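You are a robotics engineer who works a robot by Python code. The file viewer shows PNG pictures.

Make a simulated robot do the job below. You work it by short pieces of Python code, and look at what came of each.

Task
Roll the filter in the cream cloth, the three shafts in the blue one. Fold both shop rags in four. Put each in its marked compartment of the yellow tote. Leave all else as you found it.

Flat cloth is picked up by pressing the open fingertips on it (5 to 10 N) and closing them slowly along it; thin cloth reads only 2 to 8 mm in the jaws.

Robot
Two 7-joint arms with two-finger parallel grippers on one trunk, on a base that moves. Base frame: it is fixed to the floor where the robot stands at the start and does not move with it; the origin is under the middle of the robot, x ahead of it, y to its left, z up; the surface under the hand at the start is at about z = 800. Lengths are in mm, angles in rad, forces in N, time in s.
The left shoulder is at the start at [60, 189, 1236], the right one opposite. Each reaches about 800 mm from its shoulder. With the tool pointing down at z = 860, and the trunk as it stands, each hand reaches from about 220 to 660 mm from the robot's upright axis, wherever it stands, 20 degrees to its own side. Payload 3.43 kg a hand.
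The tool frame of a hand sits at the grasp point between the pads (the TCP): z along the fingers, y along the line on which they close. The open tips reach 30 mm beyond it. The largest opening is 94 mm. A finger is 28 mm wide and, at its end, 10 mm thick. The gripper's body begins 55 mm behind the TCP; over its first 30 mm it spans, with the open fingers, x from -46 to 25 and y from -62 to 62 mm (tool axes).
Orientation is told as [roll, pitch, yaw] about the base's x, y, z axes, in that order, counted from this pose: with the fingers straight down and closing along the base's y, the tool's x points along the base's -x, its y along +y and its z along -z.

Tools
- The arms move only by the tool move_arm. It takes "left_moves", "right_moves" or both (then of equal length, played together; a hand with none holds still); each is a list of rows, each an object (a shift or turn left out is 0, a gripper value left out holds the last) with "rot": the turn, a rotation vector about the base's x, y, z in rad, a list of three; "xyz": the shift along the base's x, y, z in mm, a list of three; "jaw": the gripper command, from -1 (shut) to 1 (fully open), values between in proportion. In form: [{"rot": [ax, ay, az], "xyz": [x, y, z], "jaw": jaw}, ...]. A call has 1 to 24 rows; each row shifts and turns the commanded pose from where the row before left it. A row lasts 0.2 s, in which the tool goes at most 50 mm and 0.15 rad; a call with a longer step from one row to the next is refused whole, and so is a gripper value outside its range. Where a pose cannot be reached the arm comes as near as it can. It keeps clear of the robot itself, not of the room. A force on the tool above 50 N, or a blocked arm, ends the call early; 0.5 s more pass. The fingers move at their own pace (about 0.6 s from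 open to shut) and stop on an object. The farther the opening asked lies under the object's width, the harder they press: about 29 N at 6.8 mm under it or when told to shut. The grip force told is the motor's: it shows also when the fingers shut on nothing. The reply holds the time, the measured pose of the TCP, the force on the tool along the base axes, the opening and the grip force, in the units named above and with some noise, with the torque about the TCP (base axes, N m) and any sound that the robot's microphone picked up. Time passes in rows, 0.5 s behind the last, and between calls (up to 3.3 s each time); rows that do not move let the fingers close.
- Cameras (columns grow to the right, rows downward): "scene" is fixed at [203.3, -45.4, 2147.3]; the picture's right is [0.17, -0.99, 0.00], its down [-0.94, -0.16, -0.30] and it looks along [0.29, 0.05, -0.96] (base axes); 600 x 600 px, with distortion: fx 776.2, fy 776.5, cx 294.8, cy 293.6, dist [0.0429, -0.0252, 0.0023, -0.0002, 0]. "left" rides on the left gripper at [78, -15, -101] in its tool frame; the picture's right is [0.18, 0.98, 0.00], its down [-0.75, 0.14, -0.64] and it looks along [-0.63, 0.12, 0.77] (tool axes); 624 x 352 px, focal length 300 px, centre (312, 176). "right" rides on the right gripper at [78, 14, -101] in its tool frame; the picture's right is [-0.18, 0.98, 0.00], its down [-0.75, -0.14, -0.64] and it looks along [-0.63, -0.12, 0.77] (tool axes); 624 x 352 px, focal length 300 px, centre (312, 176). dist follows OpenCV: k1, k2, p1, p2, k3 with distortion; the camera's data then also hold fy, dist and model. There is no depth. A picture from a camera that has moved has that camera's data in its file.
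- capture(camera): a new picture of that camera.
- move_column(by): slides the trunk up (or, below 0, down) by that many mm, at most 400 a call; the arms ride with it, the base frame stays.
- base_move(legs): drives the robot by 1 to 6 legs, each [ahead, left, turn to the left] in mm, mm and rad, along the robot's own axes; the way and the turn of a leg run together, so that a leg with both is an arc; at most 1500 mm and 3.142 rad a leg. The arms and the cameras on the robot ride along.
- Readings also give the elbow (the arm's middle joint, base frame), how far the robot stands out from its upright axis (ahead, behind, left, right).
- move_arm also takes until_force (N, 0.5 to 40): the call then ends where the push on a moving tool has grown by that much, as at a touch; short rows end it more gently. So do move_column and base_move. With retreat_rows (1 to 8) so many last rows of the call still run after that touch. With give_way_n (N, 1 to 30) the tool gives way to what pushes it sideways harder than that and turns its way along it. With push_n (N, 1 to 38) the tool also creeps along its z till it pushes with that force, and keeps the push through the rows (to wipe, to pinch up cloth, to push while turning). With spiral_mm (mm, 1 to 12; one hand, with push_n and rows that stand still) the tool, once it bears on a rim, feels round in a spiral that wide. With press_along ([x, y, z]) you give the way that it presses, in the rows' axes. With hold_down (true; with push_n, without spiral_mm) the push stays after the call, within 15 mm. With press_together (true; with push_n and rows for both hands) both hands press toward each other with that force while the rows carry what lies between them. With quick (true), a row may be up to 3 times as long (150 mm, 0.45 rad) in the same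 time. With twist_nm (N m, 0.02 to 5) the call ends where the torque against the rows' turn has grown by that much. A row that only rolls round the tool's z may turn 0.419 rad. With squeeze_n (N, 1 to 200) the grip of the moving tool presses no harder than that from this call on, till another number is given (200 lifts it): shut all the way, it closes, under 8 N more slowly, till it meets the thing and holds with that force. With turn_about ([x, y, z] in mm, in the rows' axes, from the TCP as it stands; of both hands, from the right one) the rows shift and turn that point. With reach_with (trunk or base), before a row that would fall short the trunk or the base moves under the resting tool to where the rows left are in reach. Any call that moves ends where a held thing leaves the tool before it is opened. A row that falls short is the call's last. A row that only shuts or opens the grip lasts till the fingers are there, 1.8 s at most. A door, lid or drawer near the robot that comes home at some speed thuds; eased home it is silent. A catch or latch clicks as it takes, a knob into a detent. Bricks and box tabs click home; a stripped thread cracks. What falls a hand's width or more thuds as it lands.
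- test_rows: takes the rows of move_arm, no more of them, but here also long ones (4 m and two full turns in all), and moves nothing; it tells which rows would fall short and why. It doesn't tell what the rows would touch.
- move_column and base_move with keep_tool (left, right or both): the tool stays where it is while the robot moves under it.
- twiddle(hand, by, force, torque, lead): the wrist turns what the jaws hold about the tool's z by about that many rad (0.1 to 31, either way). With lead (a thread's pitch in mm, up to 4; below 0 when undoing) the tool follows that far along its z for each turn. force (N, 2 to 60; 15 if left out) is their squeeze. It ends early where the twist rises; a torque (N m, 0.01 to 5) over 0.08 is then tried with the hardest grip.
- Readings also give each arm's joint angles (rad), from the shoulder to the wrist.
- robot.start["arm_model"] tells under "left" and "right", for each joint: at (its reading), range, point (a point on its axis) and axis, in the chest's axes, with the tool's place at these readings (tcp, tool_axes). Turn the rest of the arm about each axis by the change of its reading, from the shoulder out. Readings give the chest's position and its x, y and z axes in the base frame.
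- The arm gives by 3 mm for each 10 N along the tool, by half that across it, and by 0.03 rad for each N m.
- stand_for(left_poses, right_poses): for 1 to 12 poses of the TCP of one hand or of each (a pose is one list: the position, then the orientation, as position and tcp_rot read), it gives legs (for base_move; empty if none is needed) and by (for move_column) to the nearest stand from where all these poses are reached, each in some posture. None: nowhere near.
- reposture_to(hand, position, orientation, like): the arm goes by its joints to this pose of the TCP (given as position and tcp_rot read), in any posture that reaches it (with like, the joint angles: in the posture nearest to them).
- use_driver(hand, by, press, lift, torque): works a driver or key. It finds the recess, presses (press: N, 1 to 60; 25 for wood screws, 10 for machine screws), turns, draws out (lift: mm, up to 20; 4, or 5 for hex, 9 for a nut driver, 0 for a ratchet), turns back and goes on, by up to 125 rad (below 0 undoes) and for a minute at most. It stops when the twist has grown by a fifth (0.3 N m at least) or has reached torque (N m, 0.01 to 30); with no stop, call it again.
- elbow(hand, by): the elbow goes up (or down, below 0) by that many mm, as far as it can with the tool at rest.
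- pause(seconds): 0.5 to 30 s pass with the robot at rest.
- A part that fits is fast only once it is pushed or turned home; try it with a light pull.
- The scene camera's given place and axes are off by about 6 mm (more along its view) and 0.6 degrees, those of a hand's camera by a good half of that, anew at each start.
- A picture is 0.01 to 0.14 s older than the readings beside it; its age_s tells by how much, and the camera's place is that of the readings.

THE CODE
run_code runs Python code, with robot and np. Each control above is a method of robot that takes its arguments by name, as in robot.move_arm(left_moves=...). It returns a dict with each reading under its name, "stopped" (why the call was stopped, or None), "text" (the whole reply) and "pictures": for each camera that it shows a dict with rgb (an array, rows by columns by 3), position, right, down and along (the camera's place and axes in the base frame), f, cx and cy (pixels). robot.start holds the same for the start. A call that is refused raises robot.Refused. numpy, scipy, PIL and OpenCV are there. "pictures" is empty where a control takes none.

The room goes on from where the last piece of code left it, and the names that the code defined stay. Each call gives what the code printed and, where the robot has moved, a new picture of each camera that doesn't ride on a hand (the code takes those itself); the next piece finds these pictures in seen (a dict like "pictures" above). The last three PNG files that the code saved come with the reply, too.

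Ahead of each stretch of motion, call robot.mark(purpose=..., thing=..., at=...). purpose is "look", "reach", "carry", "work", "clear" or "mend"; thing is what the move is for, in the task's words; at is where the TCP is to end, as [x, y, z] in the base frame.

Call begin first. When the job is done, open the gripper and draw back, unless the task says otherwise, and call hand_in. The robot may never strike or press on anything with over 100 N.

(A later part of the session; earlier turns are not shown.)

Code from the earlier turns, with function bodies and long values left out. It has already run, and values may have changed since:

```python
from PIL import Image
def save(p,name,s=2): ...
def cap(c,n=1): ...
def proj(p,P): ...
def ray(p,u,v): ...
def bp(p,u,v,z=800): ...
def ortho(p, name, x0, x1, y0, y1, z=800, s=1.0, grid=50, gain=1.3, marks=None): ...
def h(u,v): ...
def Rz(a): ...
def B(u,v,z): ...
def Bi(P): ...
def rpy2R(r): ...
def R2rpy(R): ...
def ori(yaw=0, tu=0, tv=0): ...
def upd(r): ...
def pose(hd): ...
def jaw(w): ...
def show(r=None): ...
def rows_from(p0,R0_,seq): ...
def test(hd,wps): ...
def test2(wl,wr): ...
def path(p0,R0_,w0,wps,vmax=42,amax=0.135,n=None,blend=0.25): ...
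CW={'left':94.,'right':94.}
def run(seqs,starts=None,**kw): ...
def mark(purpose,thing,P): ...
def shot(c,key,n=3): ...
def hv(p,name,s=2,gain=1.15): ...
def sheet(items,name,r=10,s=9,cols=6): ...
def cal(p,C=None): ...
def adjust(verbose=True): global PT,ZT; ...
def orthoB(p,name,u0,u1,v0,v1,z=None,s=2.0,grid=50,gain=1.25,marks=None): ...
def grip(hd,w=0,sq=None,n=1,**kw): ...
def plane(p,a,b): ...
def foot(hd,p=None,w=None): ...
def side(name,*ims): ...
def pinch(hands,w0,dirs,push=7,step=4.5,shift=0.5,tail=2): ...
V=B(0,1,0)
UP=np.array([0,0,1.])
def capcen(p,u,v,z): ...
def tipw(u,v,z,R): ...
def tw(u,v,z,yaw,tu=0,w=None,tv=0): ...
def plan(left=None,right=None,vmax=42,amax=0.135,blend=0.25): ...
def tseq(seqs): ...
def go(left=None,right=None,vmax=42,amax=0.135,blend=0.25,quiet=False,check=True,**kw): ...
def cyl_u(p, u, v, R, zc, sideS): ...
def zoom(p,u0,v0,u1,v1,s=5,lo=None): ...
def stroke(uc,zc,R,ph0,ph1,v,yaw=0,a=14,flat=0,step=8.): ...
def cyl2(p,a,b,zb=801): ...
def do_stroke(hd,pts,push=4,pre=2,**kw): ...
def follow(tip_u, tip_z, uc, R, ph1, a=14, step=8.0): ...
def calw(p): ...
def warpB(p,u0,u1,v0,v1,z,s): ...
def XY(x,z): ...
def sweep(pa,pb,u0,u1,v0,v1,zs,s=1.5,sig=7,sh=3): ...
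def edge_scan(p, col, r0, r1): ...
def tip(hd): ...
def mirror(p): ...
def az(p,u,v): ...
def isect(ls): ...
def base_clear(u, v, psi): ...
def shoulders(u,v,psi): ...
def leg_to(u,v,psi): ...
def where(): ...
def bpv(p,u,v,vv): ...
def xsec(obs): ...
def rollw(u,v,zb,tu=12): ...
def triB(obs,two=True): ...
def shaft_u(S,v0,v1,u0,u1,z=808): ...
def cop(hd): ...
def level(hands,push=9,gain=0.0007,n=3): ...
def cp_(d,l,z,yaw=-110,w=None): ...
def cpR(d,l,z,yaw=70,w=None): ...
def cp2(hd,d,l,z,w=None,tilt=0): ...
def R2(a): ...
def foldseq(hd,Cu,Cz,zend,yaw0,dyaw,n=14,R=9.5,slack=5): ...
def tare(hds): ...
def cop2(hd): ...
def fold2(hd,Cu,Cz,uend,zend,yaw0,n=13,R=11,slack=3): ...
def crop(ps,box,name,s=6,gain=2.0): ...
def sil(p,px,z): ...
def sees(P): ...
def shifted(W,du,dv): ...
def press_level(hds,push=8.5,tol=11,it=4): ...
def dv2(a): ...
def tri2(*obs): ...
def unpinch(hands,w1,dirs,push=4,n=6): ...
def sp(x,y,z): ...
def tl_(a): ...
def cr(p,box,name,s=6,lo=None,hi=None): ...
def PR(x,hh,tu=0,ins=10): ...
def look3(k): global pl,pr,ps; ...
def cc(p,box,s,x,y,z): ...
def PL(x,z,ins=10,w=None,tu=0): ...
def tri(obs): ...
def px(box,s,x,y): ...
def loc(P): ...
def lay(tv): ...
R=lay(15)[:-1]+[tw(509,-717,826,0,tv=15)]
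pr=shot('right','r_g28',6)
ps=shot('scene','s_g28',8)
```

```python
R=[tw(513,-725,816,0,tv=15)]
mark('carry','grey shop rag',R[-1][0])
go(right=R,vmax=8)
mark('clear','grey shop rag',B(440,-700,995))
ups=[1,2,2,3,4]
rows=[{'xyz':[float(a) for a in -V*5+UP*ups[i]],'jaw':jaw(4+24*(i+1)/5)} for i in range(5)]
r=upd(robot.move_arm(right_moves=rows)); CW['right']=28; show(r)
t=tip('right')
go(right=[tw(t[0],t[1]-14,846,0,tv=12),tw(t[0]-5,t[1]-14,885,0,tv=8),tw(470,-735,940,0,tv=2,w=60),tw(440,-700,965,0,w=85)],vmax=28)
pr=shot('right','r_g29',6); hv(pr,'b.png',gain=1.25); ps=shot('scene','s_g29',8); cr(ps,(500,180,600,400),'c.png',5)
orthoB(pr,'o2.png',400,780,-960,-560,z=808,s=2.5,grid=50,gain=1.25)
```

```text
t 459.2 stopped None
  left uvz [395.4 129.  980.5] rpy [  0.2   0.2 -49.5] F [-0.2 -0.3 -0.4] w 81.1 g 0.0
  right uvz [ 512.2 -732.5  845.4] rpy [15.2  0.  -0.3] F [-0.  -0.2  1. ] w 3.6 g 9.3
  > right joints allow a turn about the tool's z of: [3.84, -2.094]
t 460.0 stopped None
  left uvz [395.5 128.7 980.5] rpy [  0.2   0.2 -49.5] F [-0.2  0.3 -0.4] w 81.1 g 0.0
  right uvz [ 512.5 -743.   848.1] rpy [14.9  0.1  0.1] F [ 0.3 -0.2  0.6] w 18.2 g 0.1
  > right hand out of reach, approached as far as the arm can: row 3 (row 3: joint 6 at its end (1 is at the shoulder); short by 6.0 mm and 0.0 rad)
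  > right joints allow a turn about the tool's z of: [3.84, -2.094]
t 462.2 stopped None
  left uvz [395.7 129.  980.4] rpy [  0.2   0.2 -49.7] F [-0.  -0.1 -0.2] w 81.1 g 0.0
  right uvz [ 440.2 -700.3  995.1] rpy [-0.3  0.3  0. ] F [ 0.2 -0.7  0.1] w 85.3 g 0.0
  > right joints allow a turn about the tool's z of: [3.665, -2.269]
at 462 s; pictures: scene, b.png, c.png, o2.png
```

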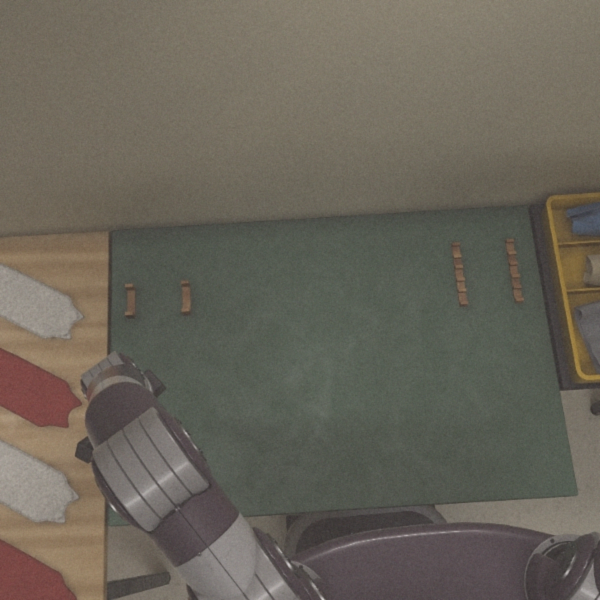

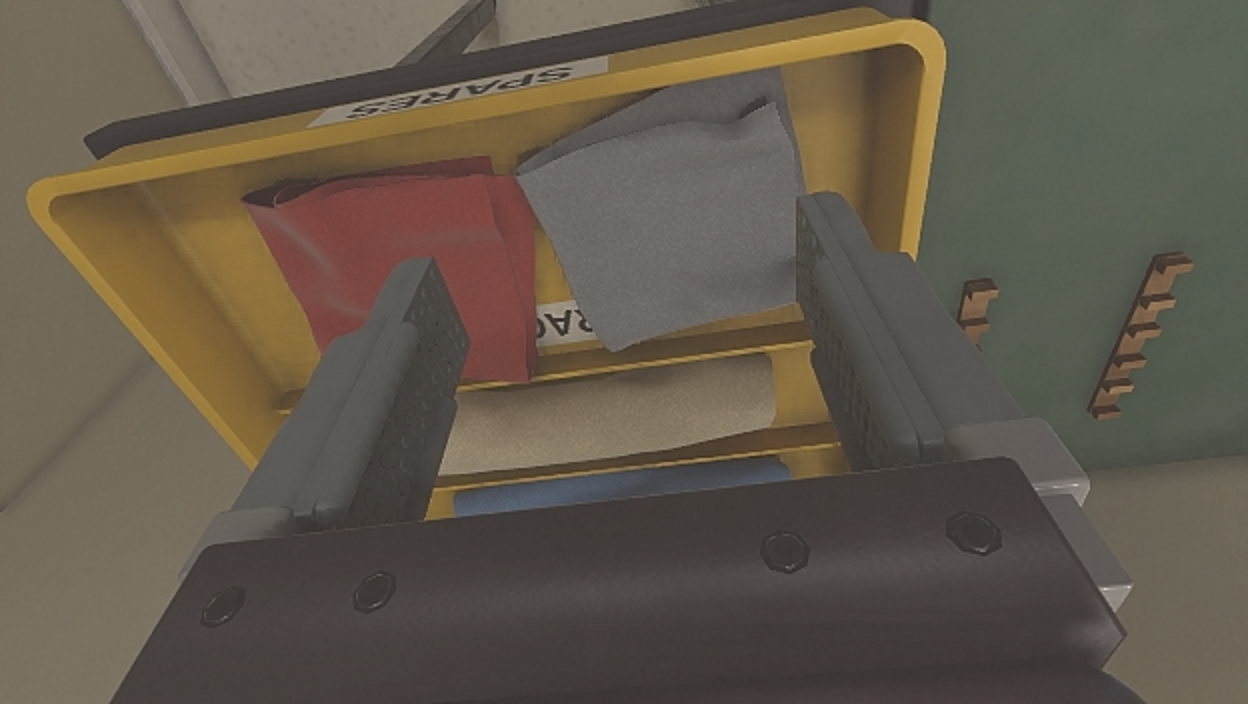

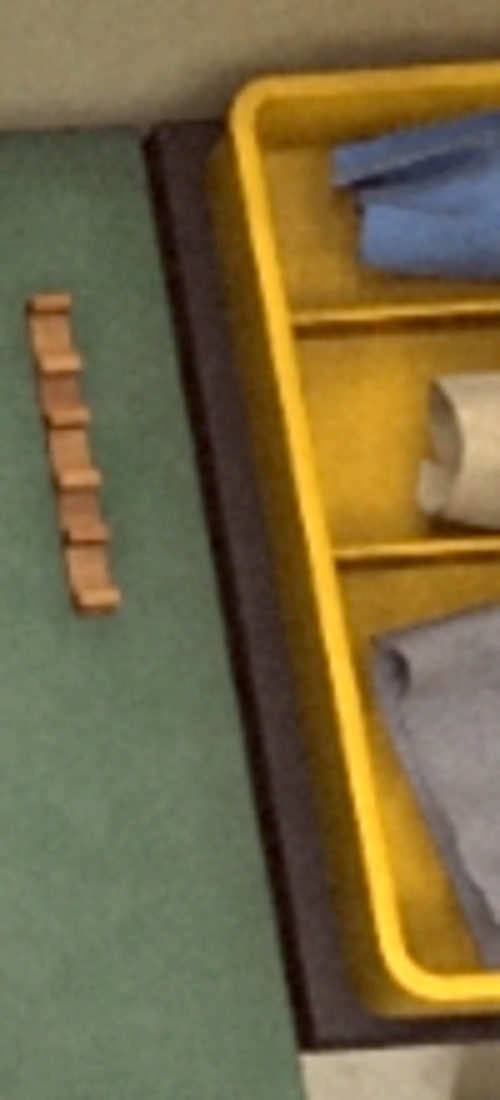

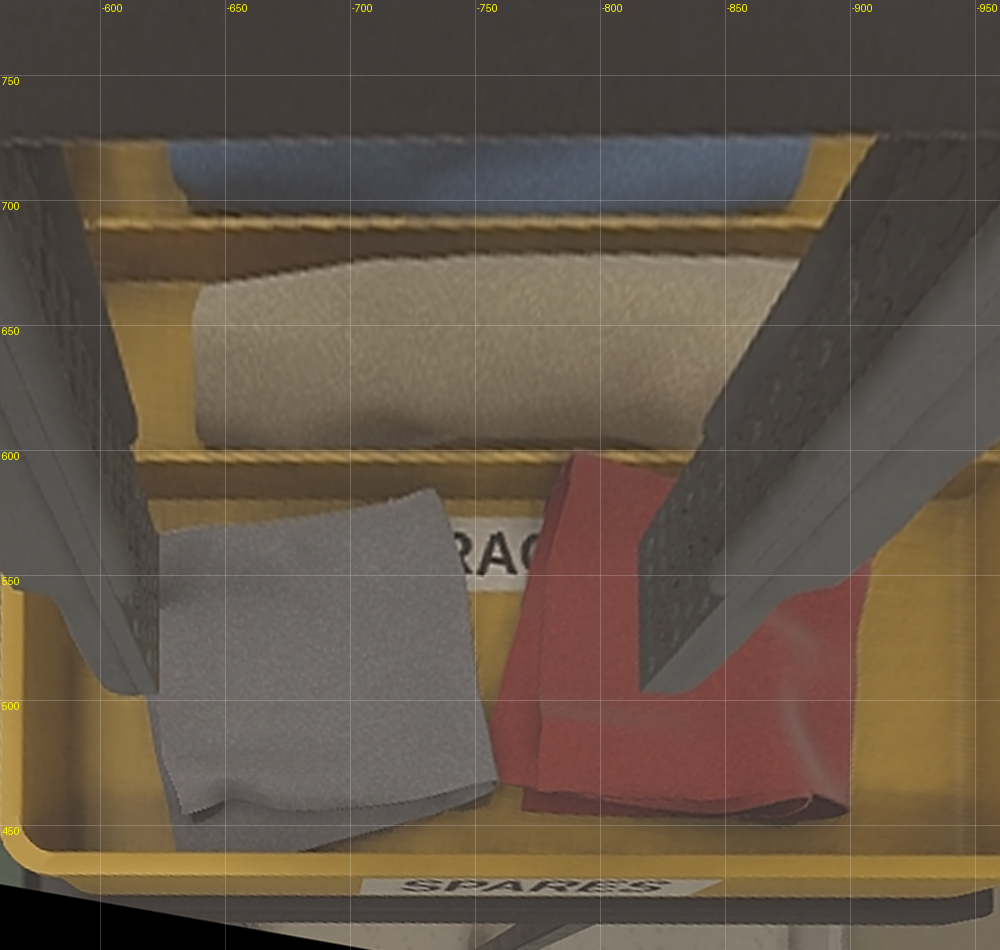

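```python
R=[tw(350,-560,1000,0,w=94)]; L=[tw(350,150,985,-40,w=94)]
print(tseq(plan(L,R)))
mark('clear','yellow tote',R[-1][0])
go(left=L,right=R,vmax=35)
ps=shot('scene','s_end',8); p0=robot.start['pictures']['scene']
W=Image.new('RGB',(1200,600)); W.paste(Image.fromarray(np.asarray(p0['rgb']).astype(np.uint8)),(0,0)); W.paste(Image.fromarray(np.clip(ps['rgb'],0,255).astype(np.uint8)),(600,0)); W.save('c.png')
pr=shot('right','r_end',6); hv(pr,'b.png',gain=1.25)
```

```text
every row is in reach
t 464.5 stopped None
  left uvz [ 349.9  150.8 1015.1] rpy [ -0.3   0.  -40.1] F [-0.1  0.2 -0.3] w 94.1 g 0.0
  right uvz [ 349.7 -560.1 1030.3] rpy [ 0.1 -0.1  0.1] F [ 0.2 -0.7  0.5] w 94.1 g 0.2
  > left joints allow a turn about the tool's z of: [1.571, -4.363]
  > right joints allow a turn about the tool's z of: [3.491, -2.443]
at 465 s; pictures: scene, c.png, b.png
```

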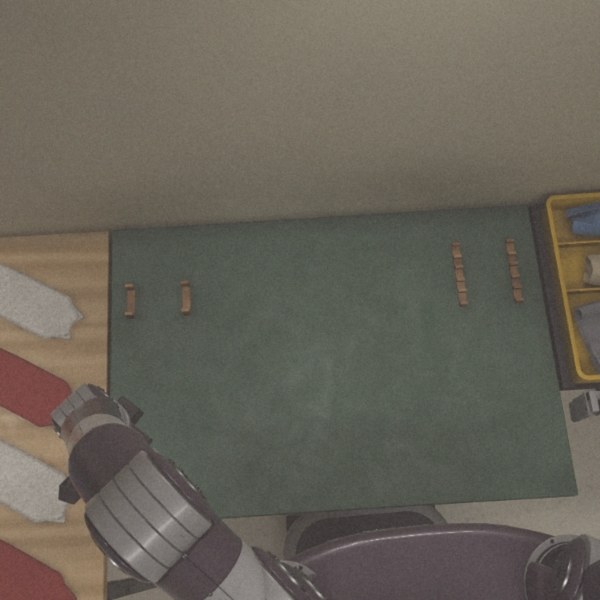

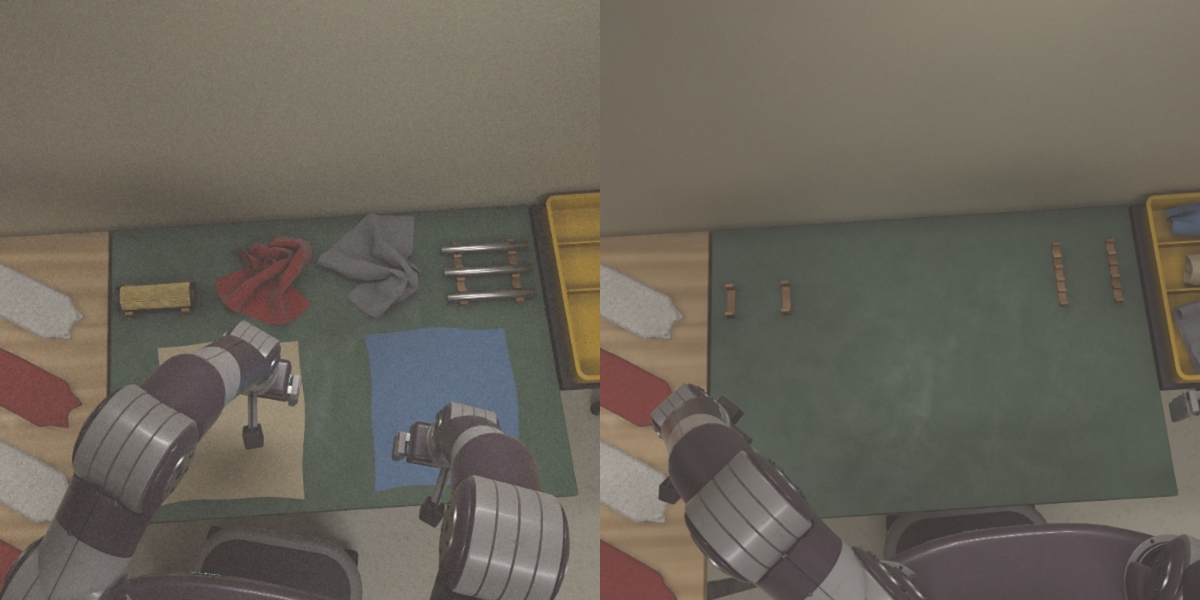

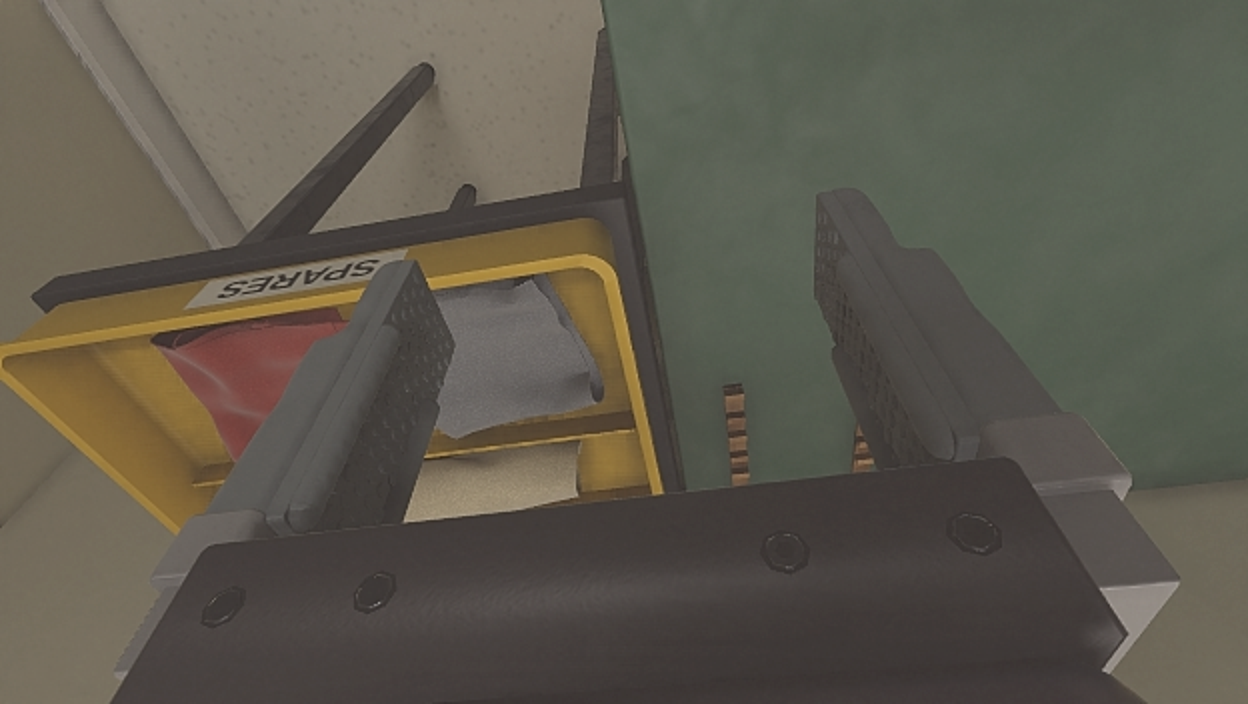

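Request:
hand_in()

```text
Handed in.
```

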